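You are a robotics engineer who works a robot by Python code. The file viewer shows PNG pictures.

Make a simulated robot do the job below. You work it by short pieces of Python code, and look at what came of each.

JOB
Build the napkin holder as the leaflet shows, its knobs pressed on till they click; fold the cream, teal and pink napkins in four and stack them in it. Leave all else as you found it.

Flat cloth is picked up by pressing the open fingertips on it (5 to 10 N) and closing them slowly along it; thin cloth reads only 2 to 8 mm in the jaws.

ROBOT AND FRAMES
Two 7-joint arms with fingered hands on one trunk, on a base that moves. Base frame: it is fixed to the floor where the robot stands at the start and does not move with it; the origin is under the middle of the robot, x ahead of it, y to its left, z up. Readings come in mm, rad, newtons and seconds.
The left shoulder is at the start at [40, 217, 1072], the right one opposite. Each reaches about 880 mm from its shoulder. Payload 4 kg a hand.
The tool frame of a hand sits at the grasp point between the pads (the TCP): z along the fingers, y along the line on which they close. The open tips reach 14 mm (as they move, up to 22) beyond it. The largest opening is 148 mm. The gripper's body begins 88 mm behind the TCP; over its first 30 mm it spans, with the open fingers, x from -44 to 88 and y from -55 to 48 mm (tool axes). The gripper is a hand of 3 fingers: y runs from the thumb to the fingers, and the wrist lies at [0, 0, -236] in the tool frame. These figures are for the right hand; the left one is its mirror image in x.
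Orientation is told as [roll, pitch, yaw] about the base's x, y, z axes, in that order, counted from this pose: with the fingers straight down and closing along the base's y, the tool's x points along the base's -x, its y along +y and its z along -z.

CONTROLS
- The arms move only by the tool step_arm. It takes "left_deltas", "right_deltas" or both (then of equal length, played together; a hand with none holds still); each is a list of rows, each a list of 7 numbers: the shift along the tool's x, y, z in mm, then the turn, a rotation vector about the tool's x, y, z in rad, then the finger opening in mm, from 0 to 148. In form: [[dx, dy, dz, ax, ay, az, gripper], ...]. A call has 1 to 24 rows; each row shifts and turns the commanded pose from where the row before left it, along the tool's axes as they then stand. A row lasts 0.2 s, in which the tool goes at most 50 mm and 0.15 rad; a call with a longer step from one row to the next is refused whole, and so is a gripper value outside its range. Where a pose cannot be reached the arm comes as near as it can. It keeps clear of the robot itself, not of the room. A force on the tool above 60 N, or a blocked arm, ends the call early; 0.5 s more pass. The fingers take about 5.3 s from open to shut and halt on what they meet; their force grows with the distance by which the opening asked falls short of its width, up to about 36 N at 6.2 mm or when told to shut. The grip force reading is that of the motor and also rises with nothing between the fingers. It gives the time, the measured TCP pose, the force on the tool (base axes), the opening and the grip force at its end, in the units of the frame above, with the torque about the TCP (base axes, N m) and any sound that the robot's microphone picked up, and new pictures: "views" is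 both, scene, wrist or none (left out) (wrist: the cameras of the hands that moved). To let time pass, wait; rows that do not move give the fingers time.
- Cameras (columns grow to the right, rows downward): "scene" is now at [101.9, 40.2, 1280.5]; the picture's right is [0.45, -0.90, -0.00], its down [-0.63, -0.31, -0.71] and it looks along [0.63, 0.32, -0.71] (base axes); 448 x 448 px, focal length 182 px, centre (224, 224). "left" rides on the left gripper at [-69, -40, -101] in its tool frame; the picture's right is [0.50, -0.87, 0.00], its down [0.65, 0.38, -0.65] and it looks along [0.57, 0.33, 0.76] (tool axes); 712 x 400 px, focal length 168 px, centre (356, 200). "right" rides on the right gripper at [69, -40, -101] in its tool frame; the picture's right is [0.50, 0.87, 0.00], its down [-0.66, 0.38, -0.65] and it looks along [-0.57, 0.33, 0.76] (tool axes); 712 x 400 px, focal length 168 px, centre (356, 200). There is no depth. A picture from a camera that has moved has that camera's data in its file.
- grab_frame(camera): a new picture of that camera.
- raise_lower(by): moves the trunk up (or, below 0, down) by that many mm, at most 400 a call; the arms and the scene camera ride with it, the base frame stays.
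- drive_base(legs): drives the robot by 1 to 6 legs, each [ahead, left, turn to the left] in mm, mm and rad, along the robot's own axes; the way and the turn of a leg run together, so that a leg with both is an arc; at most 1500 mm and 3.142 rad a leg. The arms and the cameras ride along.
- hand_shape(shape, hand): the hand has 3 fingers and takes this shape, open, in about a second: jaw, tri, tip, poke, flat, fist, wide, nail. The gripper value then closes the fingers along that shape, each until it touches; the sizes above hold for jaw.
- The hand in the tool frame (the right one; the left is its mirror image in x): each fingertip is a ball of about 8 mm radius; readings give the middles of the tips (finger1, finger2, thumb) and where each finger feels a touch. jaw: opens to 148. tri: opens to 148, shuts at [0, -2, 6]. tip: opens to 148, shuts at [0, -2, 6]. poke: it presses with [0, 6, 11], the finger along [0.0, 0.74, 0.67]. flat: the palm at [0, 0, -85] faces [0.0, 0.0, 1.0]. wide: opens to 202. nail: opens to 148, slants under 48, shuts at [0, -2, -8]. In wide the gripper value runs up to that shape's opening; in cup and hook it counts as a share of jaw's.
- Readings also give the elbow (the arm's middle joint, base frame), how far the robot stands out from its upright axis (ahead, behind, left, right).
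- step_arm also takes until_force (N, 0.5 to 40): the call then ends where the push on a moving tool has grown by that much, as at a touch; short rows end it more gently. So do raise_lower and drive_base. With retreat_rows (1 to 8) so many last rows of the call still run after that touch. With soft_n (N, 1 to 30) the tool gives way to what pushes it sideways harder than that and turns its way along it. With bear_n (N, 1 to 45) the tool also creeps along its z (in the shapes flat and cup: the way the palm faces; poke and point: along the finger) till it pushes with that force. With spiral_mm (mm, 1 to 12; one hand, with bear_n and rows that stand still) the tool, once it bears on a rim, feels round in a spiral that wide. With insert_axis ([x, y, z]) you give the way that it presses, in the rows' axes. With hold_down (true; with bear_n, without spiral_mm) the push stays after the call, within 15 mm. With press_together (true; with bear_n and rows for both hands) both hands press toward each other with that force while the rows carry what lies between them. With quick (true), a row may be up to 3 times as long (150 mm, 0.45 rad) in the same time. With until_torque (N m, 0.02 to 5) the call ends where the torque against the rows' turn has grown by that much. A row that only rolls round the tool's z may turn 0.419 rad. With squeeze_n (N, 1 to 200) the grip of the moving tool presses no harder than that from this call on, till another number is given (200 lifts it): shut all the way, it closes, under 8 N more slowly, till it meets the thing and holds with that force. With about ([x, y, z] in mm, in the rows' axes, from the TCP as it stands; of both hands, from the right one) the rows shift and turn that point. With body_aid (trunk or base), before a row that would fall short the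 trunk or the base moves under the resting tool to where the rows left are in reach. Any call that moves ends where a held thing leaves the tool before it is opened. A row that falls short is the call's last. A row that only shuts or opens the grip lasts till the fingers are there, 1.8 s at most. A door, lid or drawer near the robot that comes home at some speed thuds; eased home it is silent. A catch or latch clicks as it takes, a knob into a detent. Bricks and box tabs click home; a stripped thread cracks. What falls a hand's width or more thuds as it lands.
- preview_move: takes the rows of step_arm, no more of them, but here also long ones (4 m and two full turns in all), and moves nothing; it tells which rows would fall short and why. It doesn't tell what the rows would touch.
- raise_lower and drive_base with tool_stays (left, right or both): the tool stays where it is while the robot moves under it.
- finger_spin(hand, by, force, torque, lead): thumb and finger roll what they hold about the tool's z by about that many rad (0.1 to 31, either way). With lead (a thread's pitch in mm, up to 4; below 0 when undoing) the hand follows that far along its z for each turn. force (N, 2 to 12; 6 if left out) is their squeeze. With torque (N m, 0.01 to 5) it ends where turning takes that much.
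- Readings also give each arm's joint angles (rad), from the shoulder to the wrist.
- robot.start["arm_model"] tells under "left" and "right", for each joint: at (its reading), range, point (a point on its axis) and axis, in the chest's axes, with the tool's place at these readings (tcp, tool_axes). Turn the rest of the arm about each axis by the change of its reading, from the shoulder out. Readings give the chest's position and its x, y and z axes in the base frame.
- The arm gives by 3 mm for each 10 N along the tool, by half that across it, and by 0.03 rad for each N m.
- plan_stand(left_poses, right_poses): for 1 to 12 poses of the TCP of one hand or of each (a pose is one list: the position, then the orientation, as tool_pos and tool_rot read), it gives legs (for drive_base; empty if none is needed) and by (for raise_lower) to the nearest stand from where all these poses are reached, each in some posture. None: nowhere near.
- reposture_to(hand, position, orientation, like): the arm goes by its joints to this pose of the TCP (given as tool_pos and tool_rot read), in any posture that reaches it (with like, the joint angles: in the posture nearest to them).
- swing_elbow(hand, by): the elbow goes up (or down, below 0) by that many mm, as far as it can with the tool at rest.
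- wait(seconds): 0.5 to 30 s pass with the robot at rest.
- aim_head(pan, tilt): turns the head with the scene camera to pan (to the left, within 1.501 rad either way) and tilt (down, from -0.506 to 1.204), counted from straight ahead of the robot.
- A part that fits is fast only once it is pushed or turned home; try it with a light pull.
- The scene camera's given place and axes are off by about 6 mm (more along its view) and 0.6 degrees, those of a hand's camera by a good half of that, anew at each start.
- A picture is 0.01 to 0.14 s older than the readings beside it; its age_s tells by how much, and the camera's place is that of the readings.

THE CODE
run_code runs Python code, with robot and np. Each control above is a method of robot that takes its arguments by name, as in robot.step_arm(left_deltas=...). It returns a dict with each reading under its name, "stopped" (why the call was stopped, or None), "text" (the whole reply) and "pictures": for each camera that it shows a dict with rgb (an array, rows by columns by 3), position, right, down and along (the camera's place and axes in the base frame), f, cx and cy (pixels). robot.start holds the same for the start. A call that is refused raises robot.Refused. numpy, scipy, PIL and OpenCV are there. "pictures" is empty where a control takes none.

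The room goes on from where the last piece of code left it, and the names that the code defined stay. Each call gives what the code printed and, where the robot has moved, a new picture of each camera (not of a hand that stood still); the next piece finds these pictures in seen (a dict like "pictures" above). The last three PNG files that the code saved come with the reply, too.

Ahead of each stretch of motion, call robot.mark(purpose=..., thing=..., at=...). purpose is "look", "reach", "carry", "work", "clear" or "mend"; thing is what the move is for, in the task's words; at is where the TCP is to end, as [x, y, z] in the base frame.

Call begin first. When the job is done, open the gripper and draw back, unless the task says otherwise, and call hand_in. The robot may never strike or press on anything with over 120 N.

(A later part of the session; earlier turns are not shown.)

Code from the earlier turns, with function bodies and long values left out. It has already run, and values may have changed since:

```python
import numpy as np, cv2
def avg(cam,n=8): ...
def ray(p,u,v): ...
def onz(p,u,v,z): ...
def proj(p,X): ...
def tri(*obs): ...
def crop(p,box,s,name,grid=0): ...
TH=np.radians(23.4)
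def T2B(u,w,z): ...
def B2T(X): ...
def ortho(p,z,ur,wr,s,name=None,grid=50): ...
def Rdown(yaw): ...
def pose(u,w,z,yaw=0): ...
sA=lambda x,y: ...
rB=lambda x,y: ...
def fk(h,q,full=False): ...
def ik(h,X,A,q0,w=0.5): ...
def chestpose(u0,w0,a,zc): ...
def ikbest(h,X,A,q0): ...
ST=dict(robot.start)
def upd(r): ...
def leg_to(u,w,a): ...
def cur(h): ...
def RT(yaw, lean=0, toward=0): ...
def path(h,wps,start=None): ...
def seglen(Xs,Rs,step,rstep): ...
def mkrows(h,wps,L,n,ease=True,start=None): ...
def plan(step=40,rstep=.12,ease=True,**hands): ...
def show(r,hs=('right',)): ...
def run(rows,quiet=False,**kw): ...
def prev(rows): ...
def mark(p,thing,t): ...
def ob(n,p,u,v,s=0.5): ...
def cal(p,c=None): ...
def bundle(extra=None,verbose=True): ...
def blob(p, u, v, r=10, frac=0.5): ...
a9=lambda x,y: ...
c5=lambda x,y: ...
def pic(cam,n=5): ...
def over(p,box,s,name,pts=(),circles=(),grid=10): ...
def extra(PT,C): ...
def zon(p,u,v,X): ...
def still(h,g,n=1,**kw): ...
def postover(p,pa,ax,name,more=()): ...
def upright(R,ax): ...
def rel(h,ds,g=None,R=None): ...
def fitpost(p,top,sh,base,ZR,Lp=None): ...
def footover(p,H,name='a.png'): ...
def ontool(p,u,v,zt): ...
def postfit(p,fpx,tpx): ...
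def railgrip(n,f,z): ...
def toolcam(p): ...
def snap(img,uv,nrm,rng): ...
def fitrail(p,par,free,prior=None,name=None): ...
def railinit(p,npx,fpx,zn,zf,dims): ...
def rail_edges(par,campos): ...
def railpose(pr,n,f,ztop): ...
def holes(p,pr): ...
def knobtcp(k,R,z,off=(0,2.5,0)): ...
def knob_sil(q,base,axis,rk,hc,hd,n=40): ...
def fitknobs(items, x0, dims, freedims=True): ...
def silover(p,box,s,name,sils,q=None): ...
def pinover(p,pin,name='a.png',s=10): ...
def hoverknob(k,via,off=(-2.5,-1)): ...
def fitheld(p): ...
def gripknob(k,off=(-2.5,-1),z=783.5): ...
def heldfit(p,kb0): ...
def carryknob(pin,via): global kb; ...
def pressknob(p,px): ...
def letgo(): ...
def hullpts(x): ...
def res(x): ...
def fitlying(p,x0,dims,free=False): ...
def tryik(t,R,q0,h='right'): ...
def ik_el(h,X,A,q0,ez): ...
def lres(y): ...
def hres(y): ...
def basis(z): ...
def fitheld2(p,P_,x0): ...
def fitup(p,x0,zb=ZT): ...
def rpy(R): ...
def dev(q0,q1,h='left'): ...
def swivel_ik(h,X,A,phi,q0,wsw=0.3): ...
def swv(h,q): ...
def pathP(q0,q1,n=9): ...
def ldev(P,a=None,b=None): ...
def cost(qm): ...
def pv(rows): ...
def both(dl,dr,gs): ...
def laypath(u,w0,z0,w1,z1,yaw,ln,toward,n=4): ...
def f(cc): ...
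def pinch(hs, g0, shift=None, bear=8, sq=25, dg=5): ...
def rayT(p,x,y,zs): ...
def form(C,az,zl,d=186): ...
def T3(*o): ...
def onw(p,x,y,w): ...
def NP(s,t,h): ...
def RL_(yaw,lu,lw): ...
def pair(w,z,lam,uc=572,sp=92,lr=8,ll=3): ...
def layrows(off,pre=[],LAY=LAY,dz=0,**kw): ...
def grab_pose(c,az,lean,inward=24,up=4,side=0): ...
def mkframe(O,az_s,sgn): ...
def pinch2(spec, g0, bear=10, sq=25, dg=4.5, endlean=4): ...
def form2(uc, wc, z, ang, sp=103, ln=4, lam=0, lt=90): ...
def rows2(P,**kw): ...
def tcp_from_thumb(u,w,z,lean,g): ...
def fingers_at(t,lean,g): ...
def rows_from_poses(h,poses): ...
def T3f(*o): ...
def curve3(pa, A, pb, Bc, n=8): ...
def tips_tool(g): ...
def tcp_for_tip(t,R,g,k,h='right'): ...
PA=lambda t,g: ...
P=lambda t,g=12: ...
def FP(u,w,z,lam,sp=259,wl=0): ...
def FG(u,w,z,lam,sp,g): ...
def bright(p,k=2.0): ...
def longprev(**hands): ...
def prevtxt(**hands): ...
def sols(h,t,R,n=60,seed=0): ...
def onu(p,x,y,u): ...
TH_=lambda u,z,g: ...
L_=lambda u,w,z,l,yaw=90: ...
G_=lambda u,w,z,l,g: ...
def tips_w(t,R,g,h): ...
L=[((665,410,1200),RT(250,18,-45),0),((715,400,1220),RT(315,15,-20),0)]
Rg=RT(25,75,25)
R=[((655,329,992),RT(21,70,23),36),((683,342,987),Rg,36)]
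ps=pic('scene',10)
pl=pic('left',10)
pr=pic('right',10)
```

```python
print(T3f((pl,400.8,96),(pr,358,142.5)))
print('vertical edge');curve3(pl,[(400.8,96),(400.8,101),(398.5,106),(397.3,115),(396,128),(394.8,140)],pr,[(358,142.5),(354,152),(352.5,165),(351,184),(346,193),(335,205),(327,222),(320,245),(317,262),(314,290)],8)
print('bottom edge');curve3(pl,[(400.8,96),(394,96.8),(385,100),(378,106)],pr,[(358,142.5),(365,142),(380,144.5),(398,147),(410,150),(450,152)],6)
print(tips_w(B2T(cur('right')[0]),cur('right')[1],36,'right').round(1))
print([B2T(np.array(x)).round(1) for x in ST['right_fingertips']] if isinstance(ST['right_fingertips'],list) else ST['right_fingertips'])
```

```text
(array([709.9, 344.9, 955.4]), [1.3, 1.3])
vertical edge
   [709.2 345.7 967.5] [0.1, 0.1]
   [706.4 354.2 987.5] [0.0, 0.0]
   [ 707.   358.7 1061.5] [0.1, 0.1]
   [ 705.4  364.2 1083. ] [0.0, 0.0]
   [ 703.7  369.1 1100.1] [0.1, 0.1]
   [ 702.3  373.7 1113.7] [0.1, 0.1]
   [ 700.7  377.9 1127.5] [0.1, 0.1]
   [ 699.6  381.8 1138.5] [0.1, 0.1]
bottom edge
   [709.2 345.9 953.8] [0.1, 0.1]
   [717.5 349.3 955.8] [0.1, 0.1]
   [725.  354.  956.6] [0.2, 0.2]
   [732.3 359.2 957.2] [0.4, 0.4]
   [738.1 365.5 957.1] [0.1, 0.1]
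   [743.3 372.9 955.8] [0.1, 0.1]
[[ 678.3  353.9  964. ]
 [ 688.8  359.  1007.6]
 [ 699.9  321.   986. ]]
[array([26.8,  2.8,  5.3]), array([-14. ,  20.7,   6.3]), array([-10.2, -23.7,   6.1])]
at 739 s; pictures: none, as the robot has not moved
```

```python
R=[((688,351.5,984),Rg,36),((717,364.5,980),Rg,36)]
r=run(plan(right=R,step=10,rstep=.08))
pl=pic('left',10);pr=pic('right',10)
crop(bright(pl,1.0),(335,50,485,185),7,'l.png',10);crop(bright(pr,1.2),(270,100,450,320),5,'r.png',10)
```

```text
right T [716.76 364.63 979.8 ] rpy [  0.69 -75.11  24.1 ] F [ 0.75 -0.54  1.4 ] M [-0.17, 0.24, 0.18] gap 36.5 gf 0.0 q [1.045, 0.426, -1.566, 2.044, 0.169, -1.417, 0.272]
t 740.0 stopped None ["right joints allow a turn about the tool's z of: [2.618, -4.363]"]
at 740 s; pictures: scene, right, l.png, r.png
```

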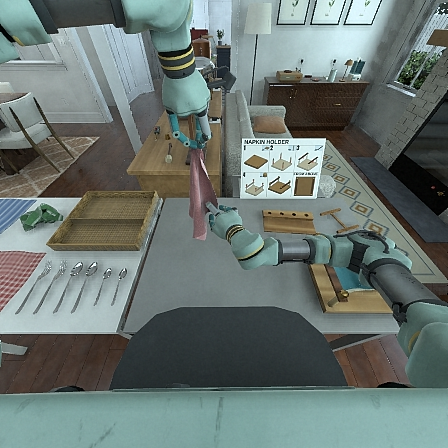

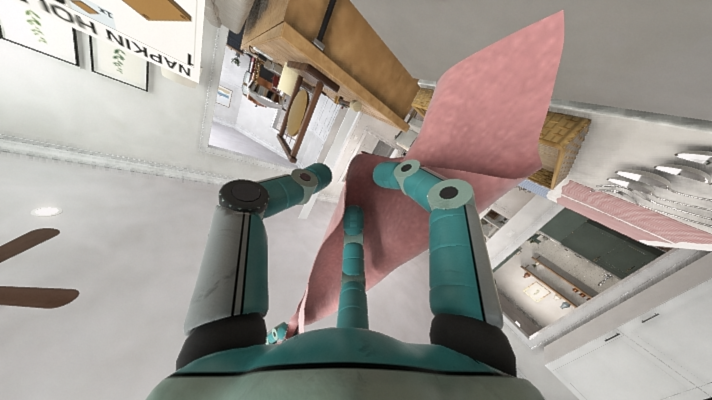

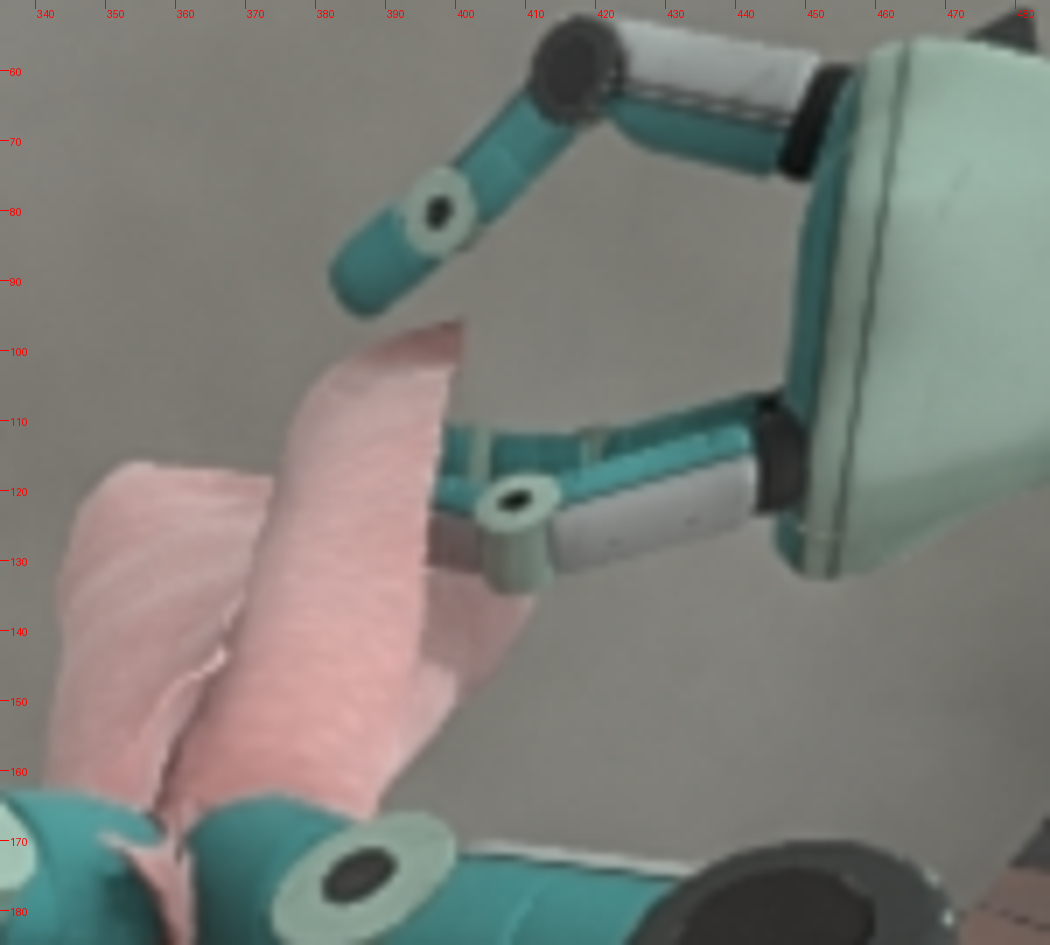

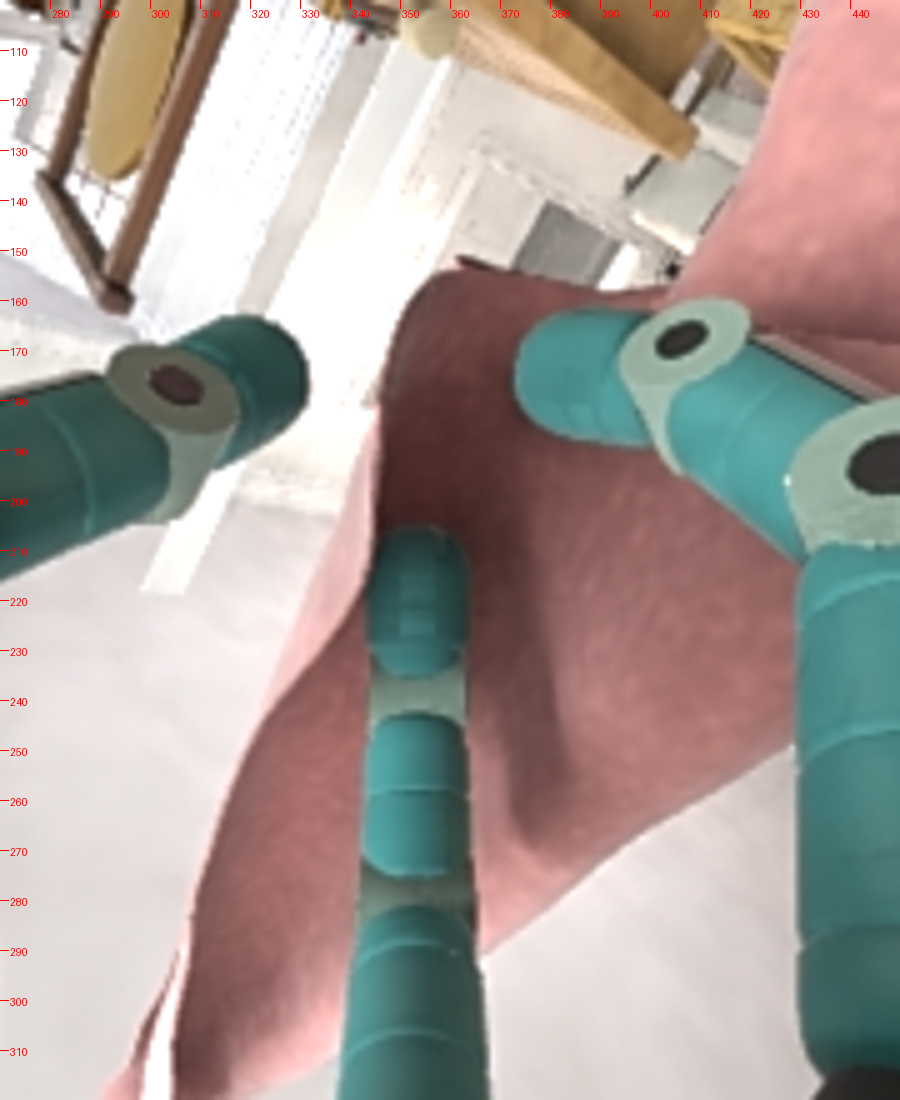

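```python
mark('reach','second corner of the pink napkin',(719,363,983))
R=[((719,364,983),Rg,30),((719.5,363,983),Rg,22),((719.5,363,983),Rg,15),((719.5,363,983),Rg,8),((719.5,363,983),Rg,0),((719.5,363,983),Rg,0)]
r=run(rows_from_poses('right',[(t,R_,float(g)) for t,R_,g in R]),squeeze_n=25)
pl=pic('left',10);pr=pic('right',10)
print(ST['left_finger_gap'],ST['left_finger_force'])
crop(bright(pl,1.0),(335,50,485,185),7,'l.png',10);crop(bright(pr,1.2),(270,100,450,320),5,'r.png',10)
```

```text
right T [719.41 363.7  983.1 ] rpy [  0.92 -75.    24.5 ] F [ 0.74 -1.3   0.7 ] M [-0.05, 0.18, 0.29] gap 13.4 gf 25.4 q [1.059, 0.433, -1.564, 2.044, 0.178, -1.396, 0.264]
t 742.5 stopped None ['left_mean force: [-0.3, -1.29, 0.12]', 'right_mean force: [0.83, -0.52, 0.99]', "right joints allow a turn about the tool's z of: [2.618, -4.363]"]
10.9 10.9
at 743 s; pictures: scene, right, l.png, r.png
```

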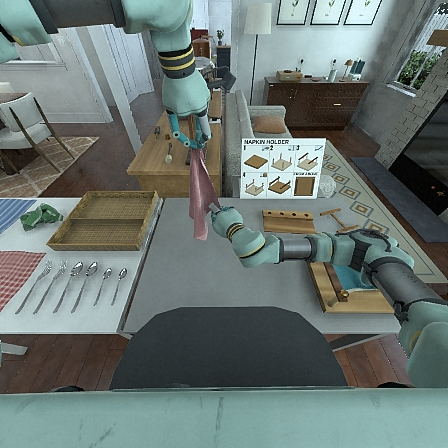

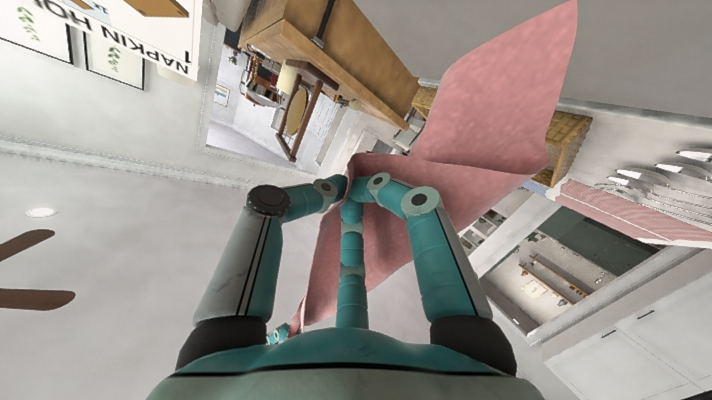

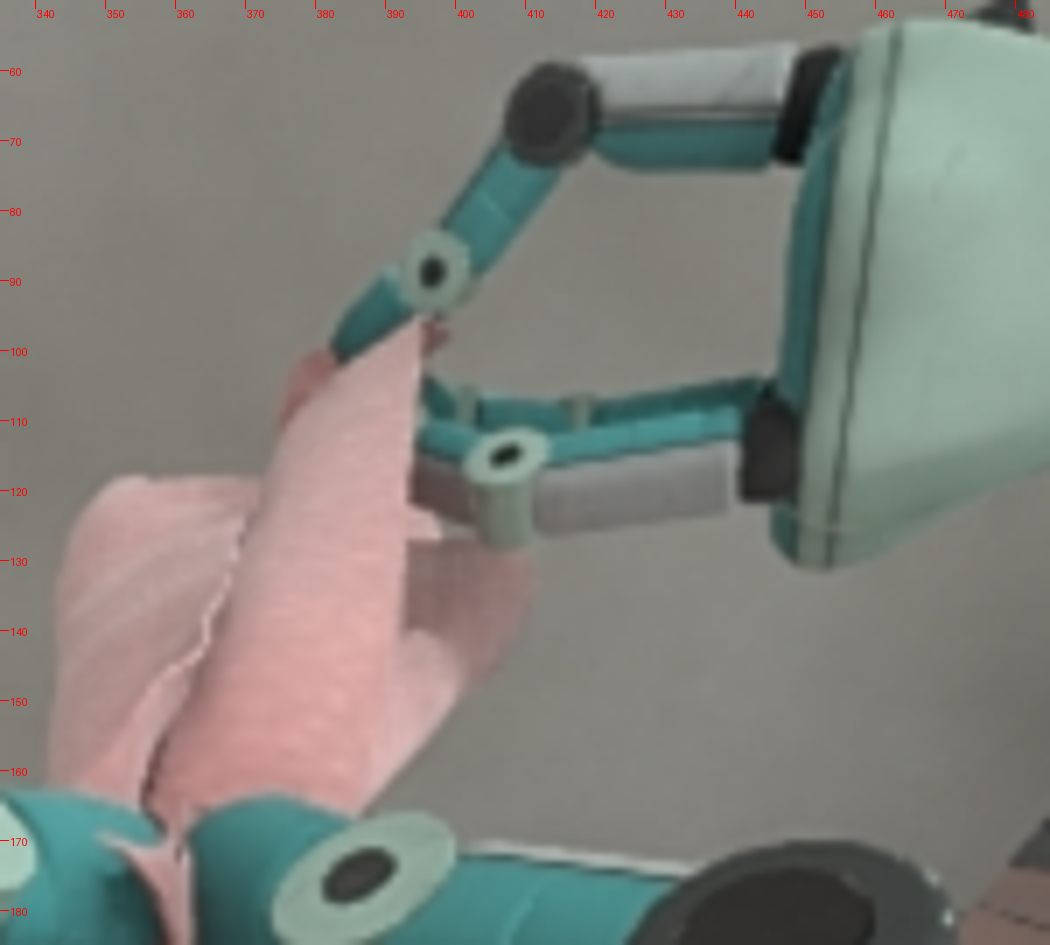

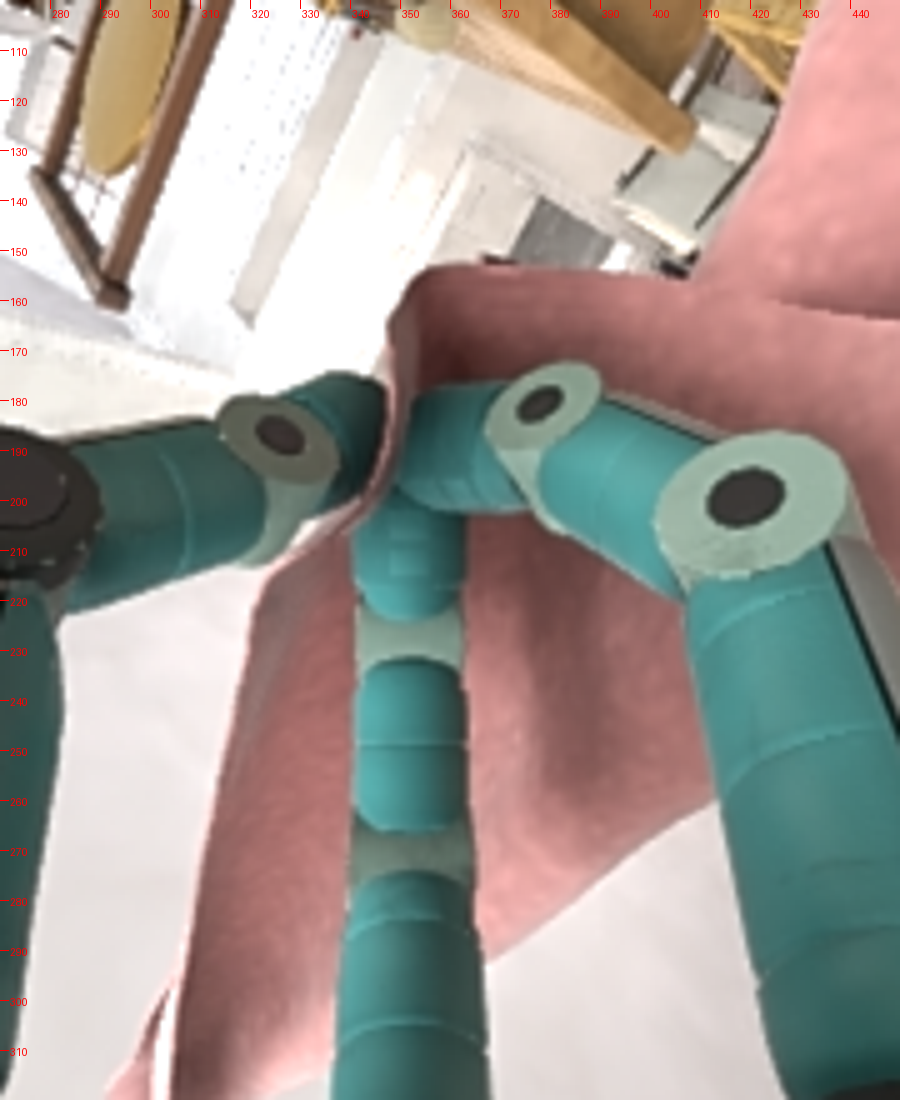

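```python
L=[];R=[]
for k in range(1,7):
    s=k/6;phi=np.radians(90*s)
    pL=np.array([715,399-14*s,1221-136*s**1.5]);D=236-4*s
    dw=35*(1-s)+5*s
    Dh=np.sqrt(D*D-dw*dw)
    pR=pL-np.array([Dh*np.sin(phi)-4*(1-s),dw,Dh*np.cos(phi)+4*(1-s)])
    L.append((tuple(pL),RT(315+15*s,15-12*s,-20),0));R.append((tuple(pR),RT(25-20*s,75-72*s,25-20*s),0))
    print(pL.round(),pR.round())
print(prevtxt(left=L,right=R))
rows=plan(left=L,right=R,step=22,rstep=.08);print(len(rows['left_deltas']));pv(rows)
```

```text
[ 715.  397. 1212.] [658. 367. 983.]
[ 715.  394. 1195.] [601. 369. 990.]
[ 715.  392. 1173.] [ 552.  372. 1006.]
[ 715.  390. 1147.] [ 515.  375. 1029.]
[ 715.  387. 1118.] [ 491.  377. 1057.]
[ 715.  385. 1085.] [ 483.  380. 1085.]
every row is in reach
17
every row is in reach
at 743 s; pictures: scene
```

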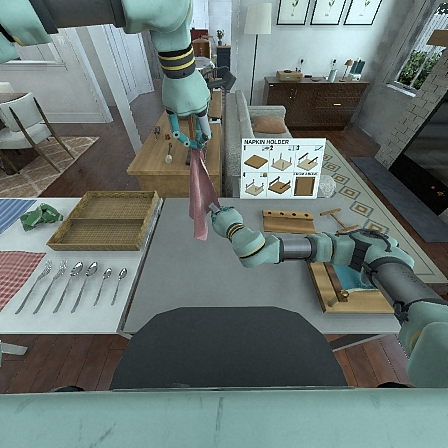

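```python
mark('work','spread the pink napkin between both hands',(483,380,1085))
r=run(rows)
print(B2T(np.array(ST['right_elbow'])),B2T(np.array(ST['left_elbow'])))
ps=pic('scene',10);pl=pic('left',10);pr=pic('right',10)
crop(bright(ps,1.2),(120,140,280,320),5,'s.png',20);crop(bright(pl,1.1),(156,0,656,300),2,'l.png',20);crop(bright(pr,1.1),(100,0,600,300),2,'r.png',20)
```

```text
left T [ 714.88  384.95 1083.9 ] rpy [  0.52  -3.09 -29.99] F [-0.92 -0.36  1.7 ] M [0.07, 0.01, 0.01] gap 10.9 gf 11.3 q [1.991, 0.243, -1.965, 1.372, 2.475, -1.607, 2.538]
right T [ 483.34  381.19 1085.8 ] rpy [-0.29 -2.92  5.02] F [ 0.2 -0.3 -0.3] M [0.11, -0.05, -0.01] gap 13.1 gf 25.1 q [1.66, 0.052, -1.304, 2.037, 2.534, -2.251, 1.159]
t 746.5 stopped None ["left joints allow a turn about the tool's z of: [6.283, -0.873]", "right joints allow a turn about the tool's z of: [3.142, -4.538]"]
[ 555.73  123.44 1263.  ] [ 525.39  607.29 1359.  ]
at 747 s; pictures: scene, right, left, s.png, l.png, r.png
```

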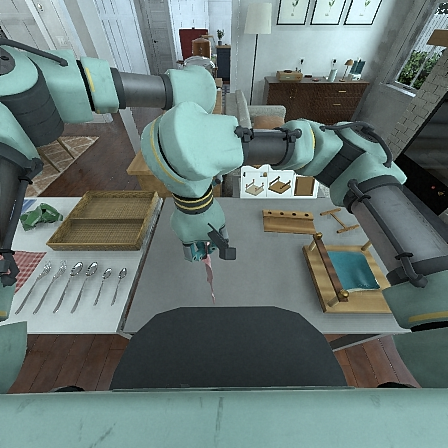

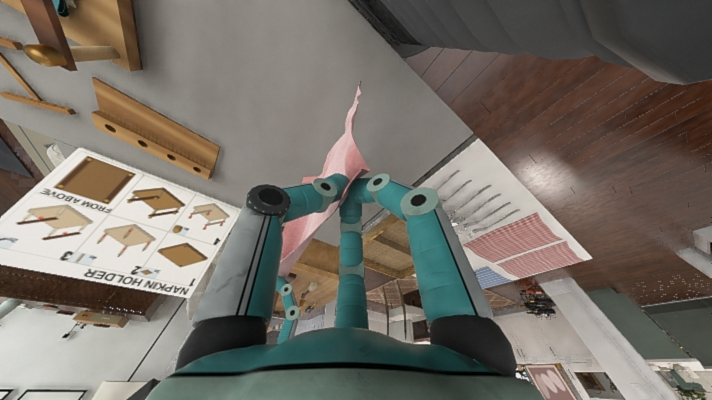

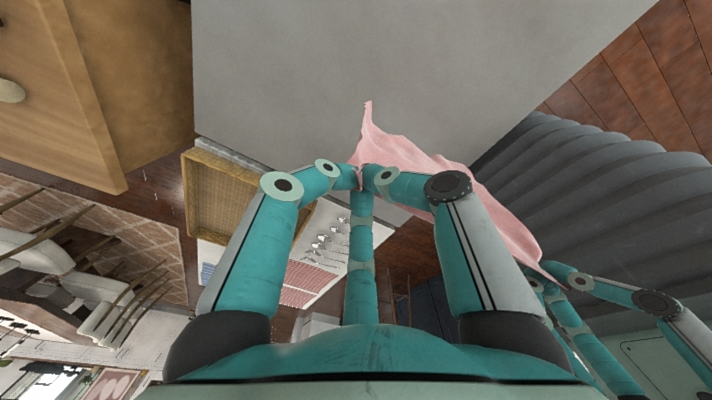

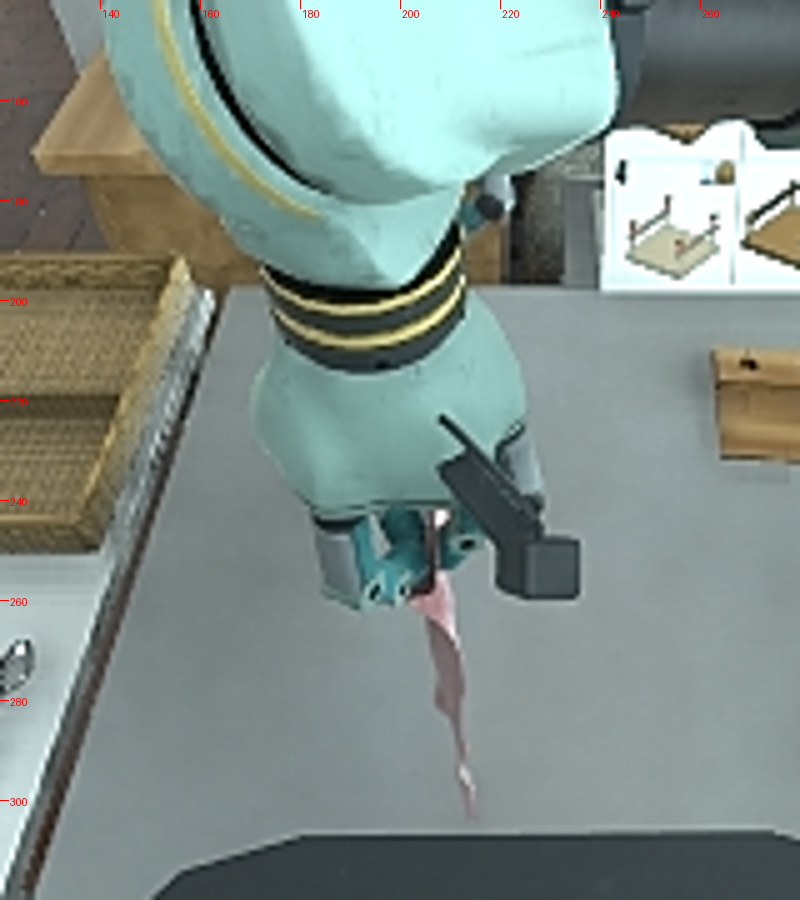

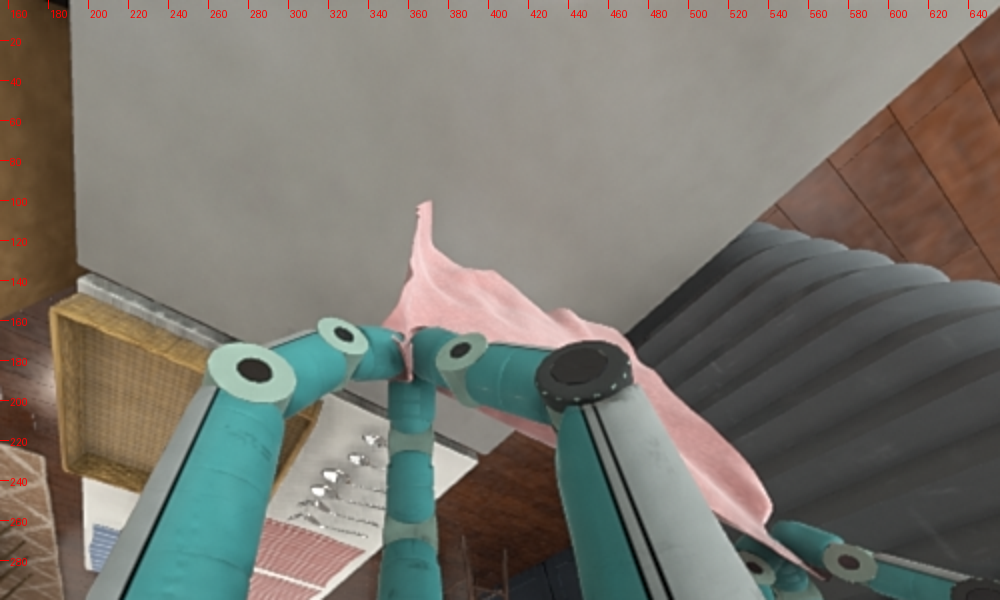

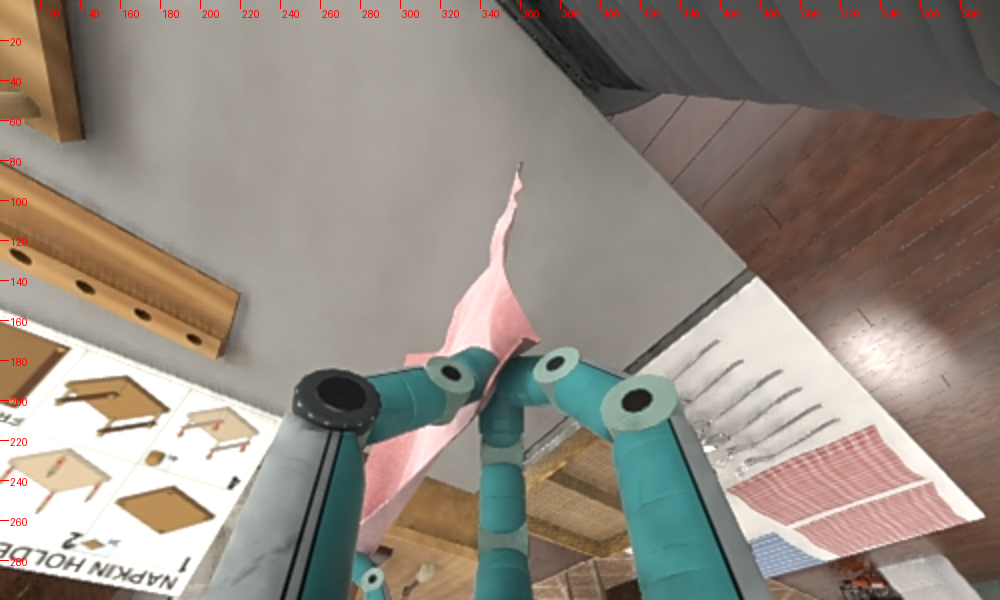

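```python
print('near',T3f((ps,214.7,304),(pr,360.5,80.5)))
print('far',T3f((pl,370,100),(pr,302,177)))
crop(bright(pl,1.0),(330,90,580,310),5,'l.png',20);crop(bright(pr,1.0),(250,70,400,300),5,'r.png',20)
print(B2T(pl['position']),B2T(pr['position']))
```

```text
near (array([456.3, 364.6, 818. ]), [0.4, 0.4])
far (array([712.9, 363.1, 823.6]), [2.4, 2.4])
[ 748.97  319.2  1188.6 ] [ 413.13  335.52 1182.3 ]
at 747 s; pictures: l.png, r.png
```

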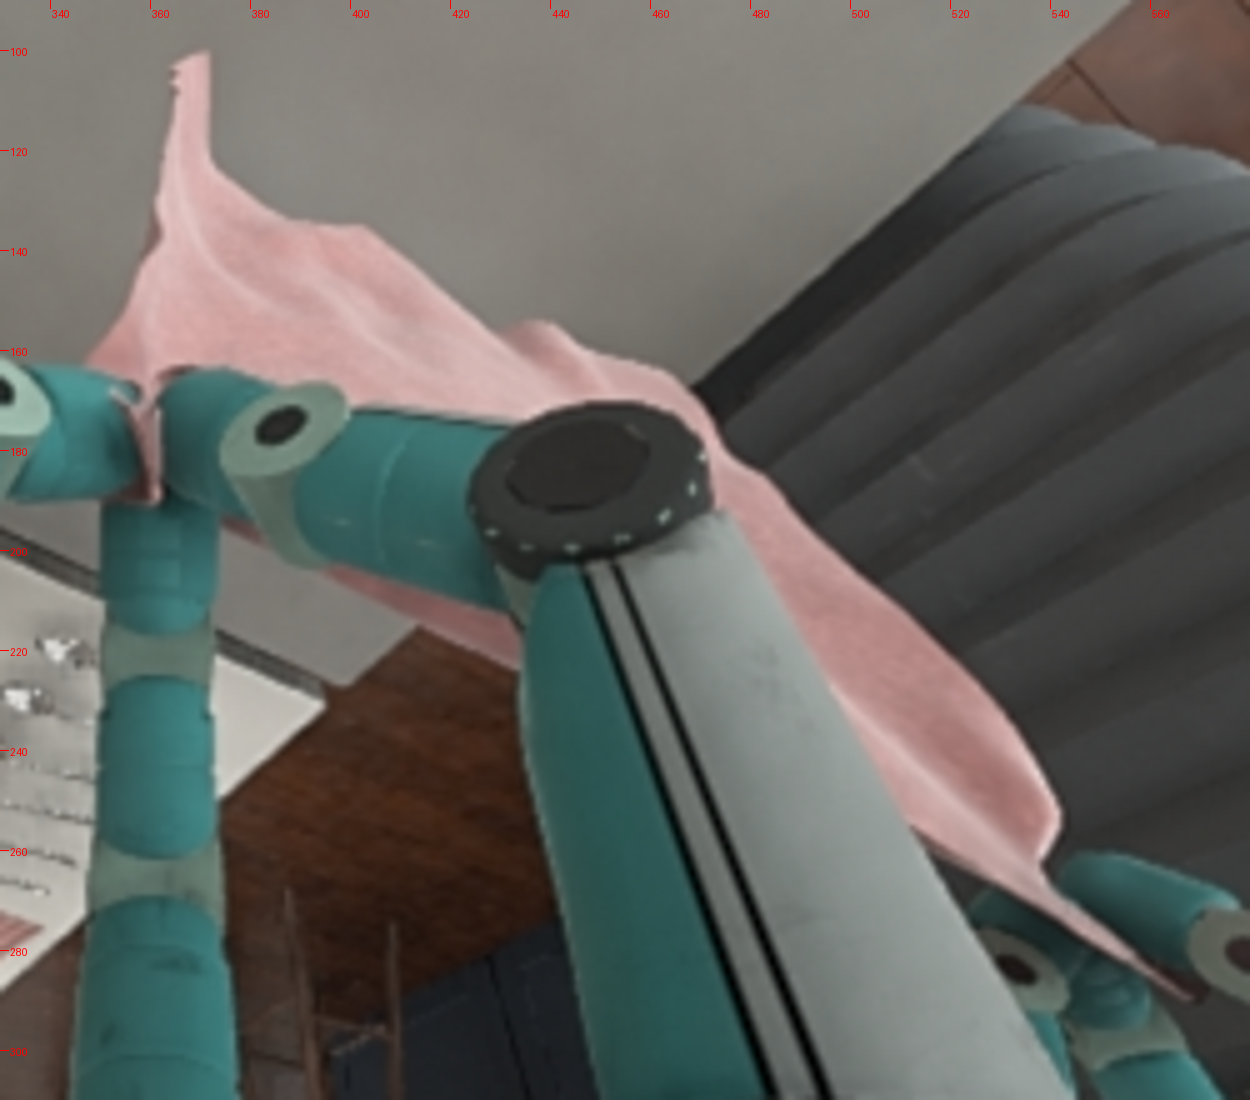

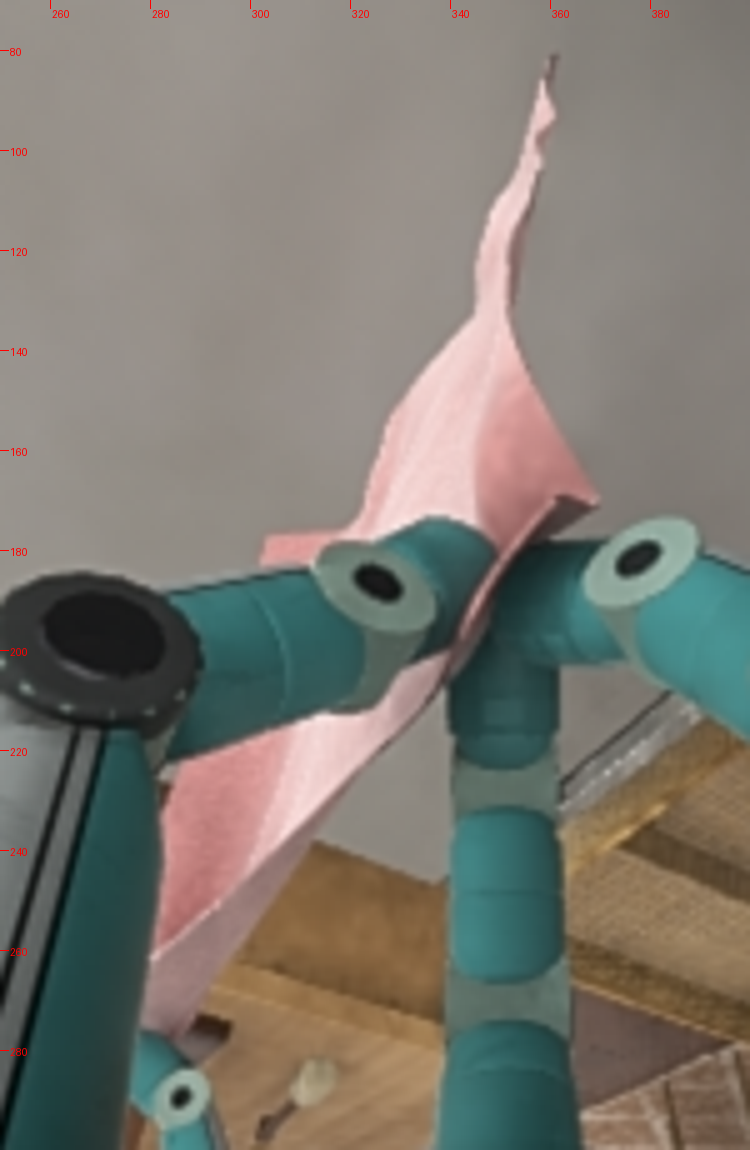

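```python
SP=231.5
def PF(x,z,lam,we=195,u=388,du=0,dw=0,dz=0,g=0,sp=None,yl=340):
    sp=SP if sp is None else sp
    return ((u+du,we+x+dw,z+dz),RL_(5,2,lam),g),((u+sp+du,we+x+dw,z+dz),RL_(yl,0,lam),g)
lay=[(-20,1040,0),(20,1022,-4),(65,995,-8),(105,965,-10),(150,925,-10),(200,866,-8),(170,878,0),(120,878,12),(70,856,24),(40,820,30),(29,790,32)]
print(B2T(np.array(ST['chest position'])),ST['trunk travel left (down, up)'])
for (ub,wb,dz) in [(100,160,0),(100,160,50),(100,140,70),(90,150,70)]:
    P=[PF(*p,du=154-ub,dw=329-wb,dz=dz) for p in lay]
    print((ub,wb,dz),prevtxt(right=[p[0] for p in P],left=[p[1] for p in P]))
P=[PF(*p,du=54,dw=169,dz=50) for p in lay]
ql=np.array(ST['left_joint angles']);qr=np.array(ST['right_joint angles'])
for p in P: qr=tryik(p[0][0],p[0][1],qr,'right')
for p in P: ql=tryik(p[1][0],p[1][1],ql,'left')
```

```text
[ 157.52  330.52 1221.  ] [-393.0, 113.0]
(100, 160, 0) right hand would fall short: row 6 (row 6: joint 2 at its end (1 is at the shoulder); short by 70.0 mm and 0.035 rad; another posture of the arm reaches the last pose; with body_aid the robot looks for a place from which the rows 
(100, 160, 50) right hand would fall short: row 6 (row 6: joint 2 at its end (1 is at the shoulder); short by 75.0 mm and 0.035 rad; another posture of the arm reaches the last pose; with body_aid the robot looks for a place from which the rows 
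(100, 140, 70) right hand would fall short: row 5, 6 (row 5: joint 2 at its end (1 is at the shoulder); short by 25.0 mm and 0.0 rad; another posture of the arm reaches the last pose; with body_aid the robot looks for a place from which the rows
(90, 150, 70) right hand would fall short: row 5, 6 (row 5: joint 2 at its end (1 is at the shoulder); short by 8.0 mm and 0.0 rad; another posture of the arm reaches the last pose; with body_aid the robot looks for a place from which the rows 
[ 442  344 1090] 0 [ 1.69  0.12 -1.29  2.22  2.58 -2.18  1.24] elbow [ 556.   98. 1272.] wrist [ 434.  344. 1325.]
[ 442  384 1072] 0 [ 1.68 -0.03 -1.37  2.08  2.55 -2.2   1.25] elbow [ 555.  151. 1269.] wrist [ 434.  400. 1307.]
[ 442  429 1045] 0 [ 1.65 -0.18 -1.45  1.9   2.52 -2.23  1.24] elbow [ 546.  207. 1254.] wrist [ 434.  462. 1278.]
[ 442  469 1015] 0 [ 1.59 -0.3  -1.51  1.74  2.46 -2.26  1.21] elbow [ 533.  249. 1230.] wrist [ 434.  510. 1247.]
[442 514 975] 15 [ 1.52 -0.35 -1.57  1.63  2.28 -2.12  1.06] elbow [ 525.  267. 1204.] wrist [ 441.  533. 1209.]
[442 564 916] 39 [ 1.3  -0.35 -1.57  1.57  1.99 -2.04  0.94] elbow [ 513.  267. 1131.] wrist [ 448.  538. 1150.]
[442 534 928] 1 [ 1.33 -0.35 -1.57  1.63  2.02 -2.07  1.01] elbow [ 516.  267. 1143.] wrist [ 434.  533. 1163.]
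[442 484 928] 0 [ 1.22 -0.1  -1.49  1.99  1.83 -2.01  1.03] elbow [ 533.  180. 1100.] wrist [ 434.  435. 1158.]
[442 434 906] 0 [ 1.01  0.16 -1.4   2.23  1.58 -1.91  0.87] elbow [ 504.   84. 1030.] wrist [ 434.  338. 1121.]
[442 404 870] 0 [ 0.82  0.33 -1.35  2.28  1.38 -1.75  0.61] elbow [457.  23. 983.] wrist [ 434.  286. 1074.]
[442 393 840] 0 [ 0.72  0.39 -1.33  2.25  1.27 -1.63  0.46] elbow [427.  -1. 963.] wrist [ 434.  268. 1040.]
[ 674.  344. 1090.] 0 [ 2.05  0.15 -2.01  1.41  2.58 -1.58  2.77] elbow [ 523.  573. 1379.] wrist [ 674.  344. 1326.]
[ 674.  384. 1072.] 0 [ 2.01  0.3  -2.    1.53  2.49 -1.5   2.72] elbow [ 521.  628. 1363.] wrist [ 674.  400. 1307.]
[ 674.  429. 1045.] 0 [ 1.95  0.46 -2.    1.62  2.39 -1.42  2.65] elbow [ 513.  682. 1338.] wrist [ 674.  462. 1278.]
[ 674.  469. 1015.] 0 [ 1.89  0.57 -2.    1.66  2.32 -1.37  2.57] elbow [ 502.  721. 1312.] wrist [ 674.  510. 1247.]
[674. 514. 975.] 0 [ 1.82  0.67 -2.01  1.67  2.24 -1.34  2.48] elbow [ 490.  751. 1284.] wrist [ 674.  555. 1207.]
[674. 564. 916.] 0 [ 1.71  0.74 -2.04  1.63  2.12 -1.28  2.39] elbow [ 480.  772. 1250.] wrist [ 674.  597. 1149.]
[674. 534. 928.] 0 [ 1.78  0.59 -2.11  1.65  2.11 -1.35  2.58] elbow [ 506.  728. 1274.] wrist [ 674.  534. 1164.]
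[674. 484. 928.] 0 [ 1.82  0.33 -2.2   1.59  2.16 -1.46  2.8 ] elbow [ 540.  640. 1293.] wrist [ 674.  435. 1159.]
[674. 434. 906.] 0 [ 1.77  0.04 -2.28  1.4   2.26 -1.59  2.92] elbow [ 555.  539. 1276.] wrist [ 674.  338. 1121.]
[674. 404. 870.] 0 [ 1.67 -0.12 -2.33  1.21  2.3  -1.67  2.95] elbow [ 553.  480. 1235.] wrist [ 674.  286. 1074.]
[674. 393. 840.] 0 [ 1.58 -0.19 -2.36  1.08  2.29 -1.69  2.94] elbow [ 548.  457. 1203.] wrist [ 674.  268. 1040.]
at 747 s; pictures: scene
```

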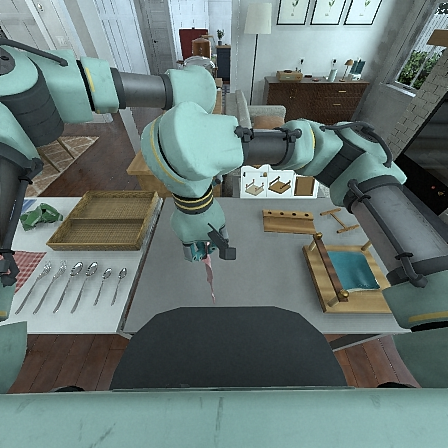

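```python
def PF(x,z,lr,ll,we=195,u=388,du=0,dw=0,dz=0,g=0,sp=None,yl=335):
    sp=SP if sp is None else sp
    return ((u+du,we+x+dw,z+dz),RL_(5,2,lr),g),((u+sp+du,we+x+dw,z+dz),RL_(yl,0,ll),g)
lay=[(-20,1040,0,0),(20,1022,0,0),(65,995,0,-4),(105,965,0,-6),(150,925,2,-6),(195,868,4,-4),(170,878,6,2),(120,878,12,12),(70,856,20,22),(40,820,26,27),(29,790,28,30)]
for (ub,wb,dz) in [(100,200,0),(100,200,40),(110,190,20),(100,185,30),(110,210,20)]:
    P=[PF(*p,du=154-ub,dw=329-wb,dz=dz) for p in lay]
    print((ub,wb,dz),prevtxt(right=[p[0] for p in P],left=[p[1] for p in P]))
P=[PF(*p,du=49,dw=134,dz=20) for p in lay]
ql=np.array(ST['left_joint angles']);qr=np.array(ST['right_joint angles'])
for p in P: qr=tryik(p[0][0],p[0][1],qr,'right')
for p in P: ql=tryik(p[1][0],p[1][1],ql,'left')
```

```text
(100, 200, 0) every row is in reach
(100, 200, 40) every row is in reach
(110, 190, 20) every row is in reach
(100, 185, 30) every row is in reach
(110, 210, 20) every row is in reach
[ 437  309 1060] 0 [ 1.61  0.21 -1.31  2.34  2.52 -2.18  1.26] elbow [ 556.   66. 1244.] wrist [ 429.  309. 1295.]
[ 437  349 1042] 0 [ 1.57  0.09 -1.36  2.26  2.45 -2.19  1.28] elbow [ 560.  107. 1227.] wrist [ 429.  349. 1277.]
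[ 437  394 1015] 0 [ 1.5  -0.02 -1.41  2.15  2.35 -2.21  1.29] elbow [ 557.  151. 1200.] wrist [ 429.  394. 1250.]
[437 434 985] 0 [ 1.42 -0.12 -1.45  2.03  2.26 -2.23  1.26] elbow [ 548.  187. 1170.] wrist [ 429.  434. 1220.]
[437 479 945] 0 [ 1.28 -0.21 -1.48  1.89  2.1  -2.25  1.19] elbow [ 530.  217. 1122.] wrist [ 429.  471. 1180.]
[437 524 888] 0 [ 1.09 -0.28 -1.5   1.72  1.86 -2.22  1.04] elbow [ 498.  243. 1065.] wrist [ 429.  508. 1123.]
[437 499 898] 0 [ 1.11 -0.2  -1.49  1.85  1.88 -2.21  1.08] elbow [ 509.  215. 1066.] wrist [ 429.  474. 1132.]
[437 449 898] 0 [ 1.04 -0.01 -1.44  2.09  1.8  -2.19  1.07] elbow [ 510.  147. 1041.] wrist [ 429.  400. 1128.]
[437 399 876] 0 [ 0.85  0.21 -1.33  2.27  1.62 -2.1   0.86] elbow [471.  65. 988.] wrist [ 429.  318. 1097.]
[437 369 840] 0 [ 0.66  0.37 -1.24  2.3   1.4  -1.9   0.54] elbow [414.   6. 949.] wrist [ 429.  266. 1052.]
[437 358 810] 0 [ 0.55  0.43 -1.21  2.25  1.29 -1.76  0.36] elbow [382. -15. 935.] wrist [ 429.  247. 1018.]
[ 668.  309. 1060.] 0 [ 1.98  0.08 -2.    1.38  2.52 -1.54  2.74] elbow [ 534.  546. 1357.] wrist [ 669.  309. 1296.]
[ 668.  349. 1042.] 0 [ 1.97  0.18 -2.01  1.49  2.45 -1.5   2.72] elbow [ 534.  583. 1350.] wrist [ 669.  349. 1278.]
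[ 668.  394. 1015.] 0 [ 1.91  0.34 -2.01  1.6   2.33 -1.41  2.66] elbow [ 531.  641. 1328.] wrist [ 669.  410. 1250.]
[668. 434. 985.] 0 [ 1.85  0.46 -2.02  1.66  2.24 -1.35  2.6 ] elbow [ 523.  682. 1304.] wrist [ 669.  459. 1219.]
[668. 479. 945.] 0 [ 1.78  0.55 -2.04  1.68  2.14 -1.31  2.53] elbow [ 513.  715. 1276.] wrist [ 669.  504. 1179.]
[668. 524. 888.] 0 [ 1.68  0.61 -2.07  1.64  2.02 -1.26  2.46] elbow [ 506.  735. 1241.] wrist [ 669.  540. 1123.]
[668. 499. 898.] 0 [ 1.73  0.49 -2.12  1.64  2.04 -1.32  2.59] elbow [ 525.  695. 1259.] wrist [ 669.  491. 1134.]
[668. 449. 898.] 0 [ 1.75  0.24 -2.19  1.55  2.12 -1.43  2.76] elbow [ 551.  610. 1270.] wrist [ 669.  400. 1129.]
[668. 399. 876.] 0 [ 1.69 -0.02 -2.25  1.33  2.23 -1.56  2.85] elbow [ 557.  516. 1248.] wrist [ 669.  311. 1095.]
[668. 369. 840.] 0 [ 1.58 -0.17 -2.3   1.11  2.26 -1.65  2.86] elbow [ 549.  461. 1206.] wrist [ 669.  262. 1050.]
[668. 358. 810.] 0 [ 1.48 -0.26 -2.33  0.94  2.27 -1.7   2.83] elbow [ 537.  432. 1169.] wrist [ 669.  240. 1014.]
at 747 s; pictures: scene
```

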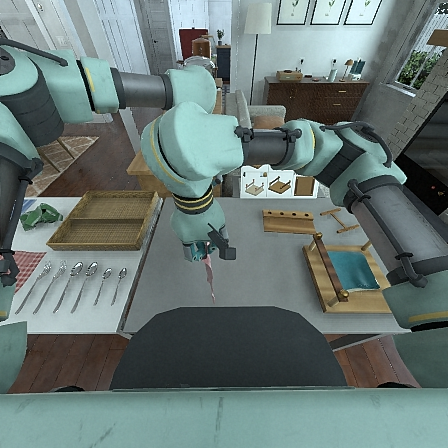

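```python
mark('carry','pink napkin to the folding place',(388,175,1040))
r=upd(robot.drive_base(legs=[leg_to(100,195,0)]));print(r['stopped'],B2T(np.r_[ST['robot x, y, heading'][:2],0]),np.degrees(ST['robot x, y, heading'][2]-TH))
print(B2T(cur('right')[0]),B2T(cur('left')[0]),ST['left_finger_gap'],ST['left_finger_force'],ST['right_finger_gap'])
P=[PF(-12,1062,0,0,u=392),PF(-10,1038,0,0),PF(25,1020,0,0),PF(65,995,0,-4),PF(105,965,0,-6)]
print(prevtxt(right=[p[0] for p in P],left=[p[1] for p in P]))
ps=pic('scene',6);pl=pic('left',6);pr=pic('right',6)
crop(bright(pl,1.0),(156,0,656,300),2,'l.png',20);crop(bright(pr,1.1),(100,0,600,300),2,'r.png',20)
```

```text
None [ 95.38 196.48   0.  ] 0.20586115938991773
[ 429.53  247.03 1085.9 ] [ 660.81  252.2  1084.2 ] 10.9 10.7 13.1
every row is in reach
at 752 s; pictures: scene, right, left, l.png, r.png
```

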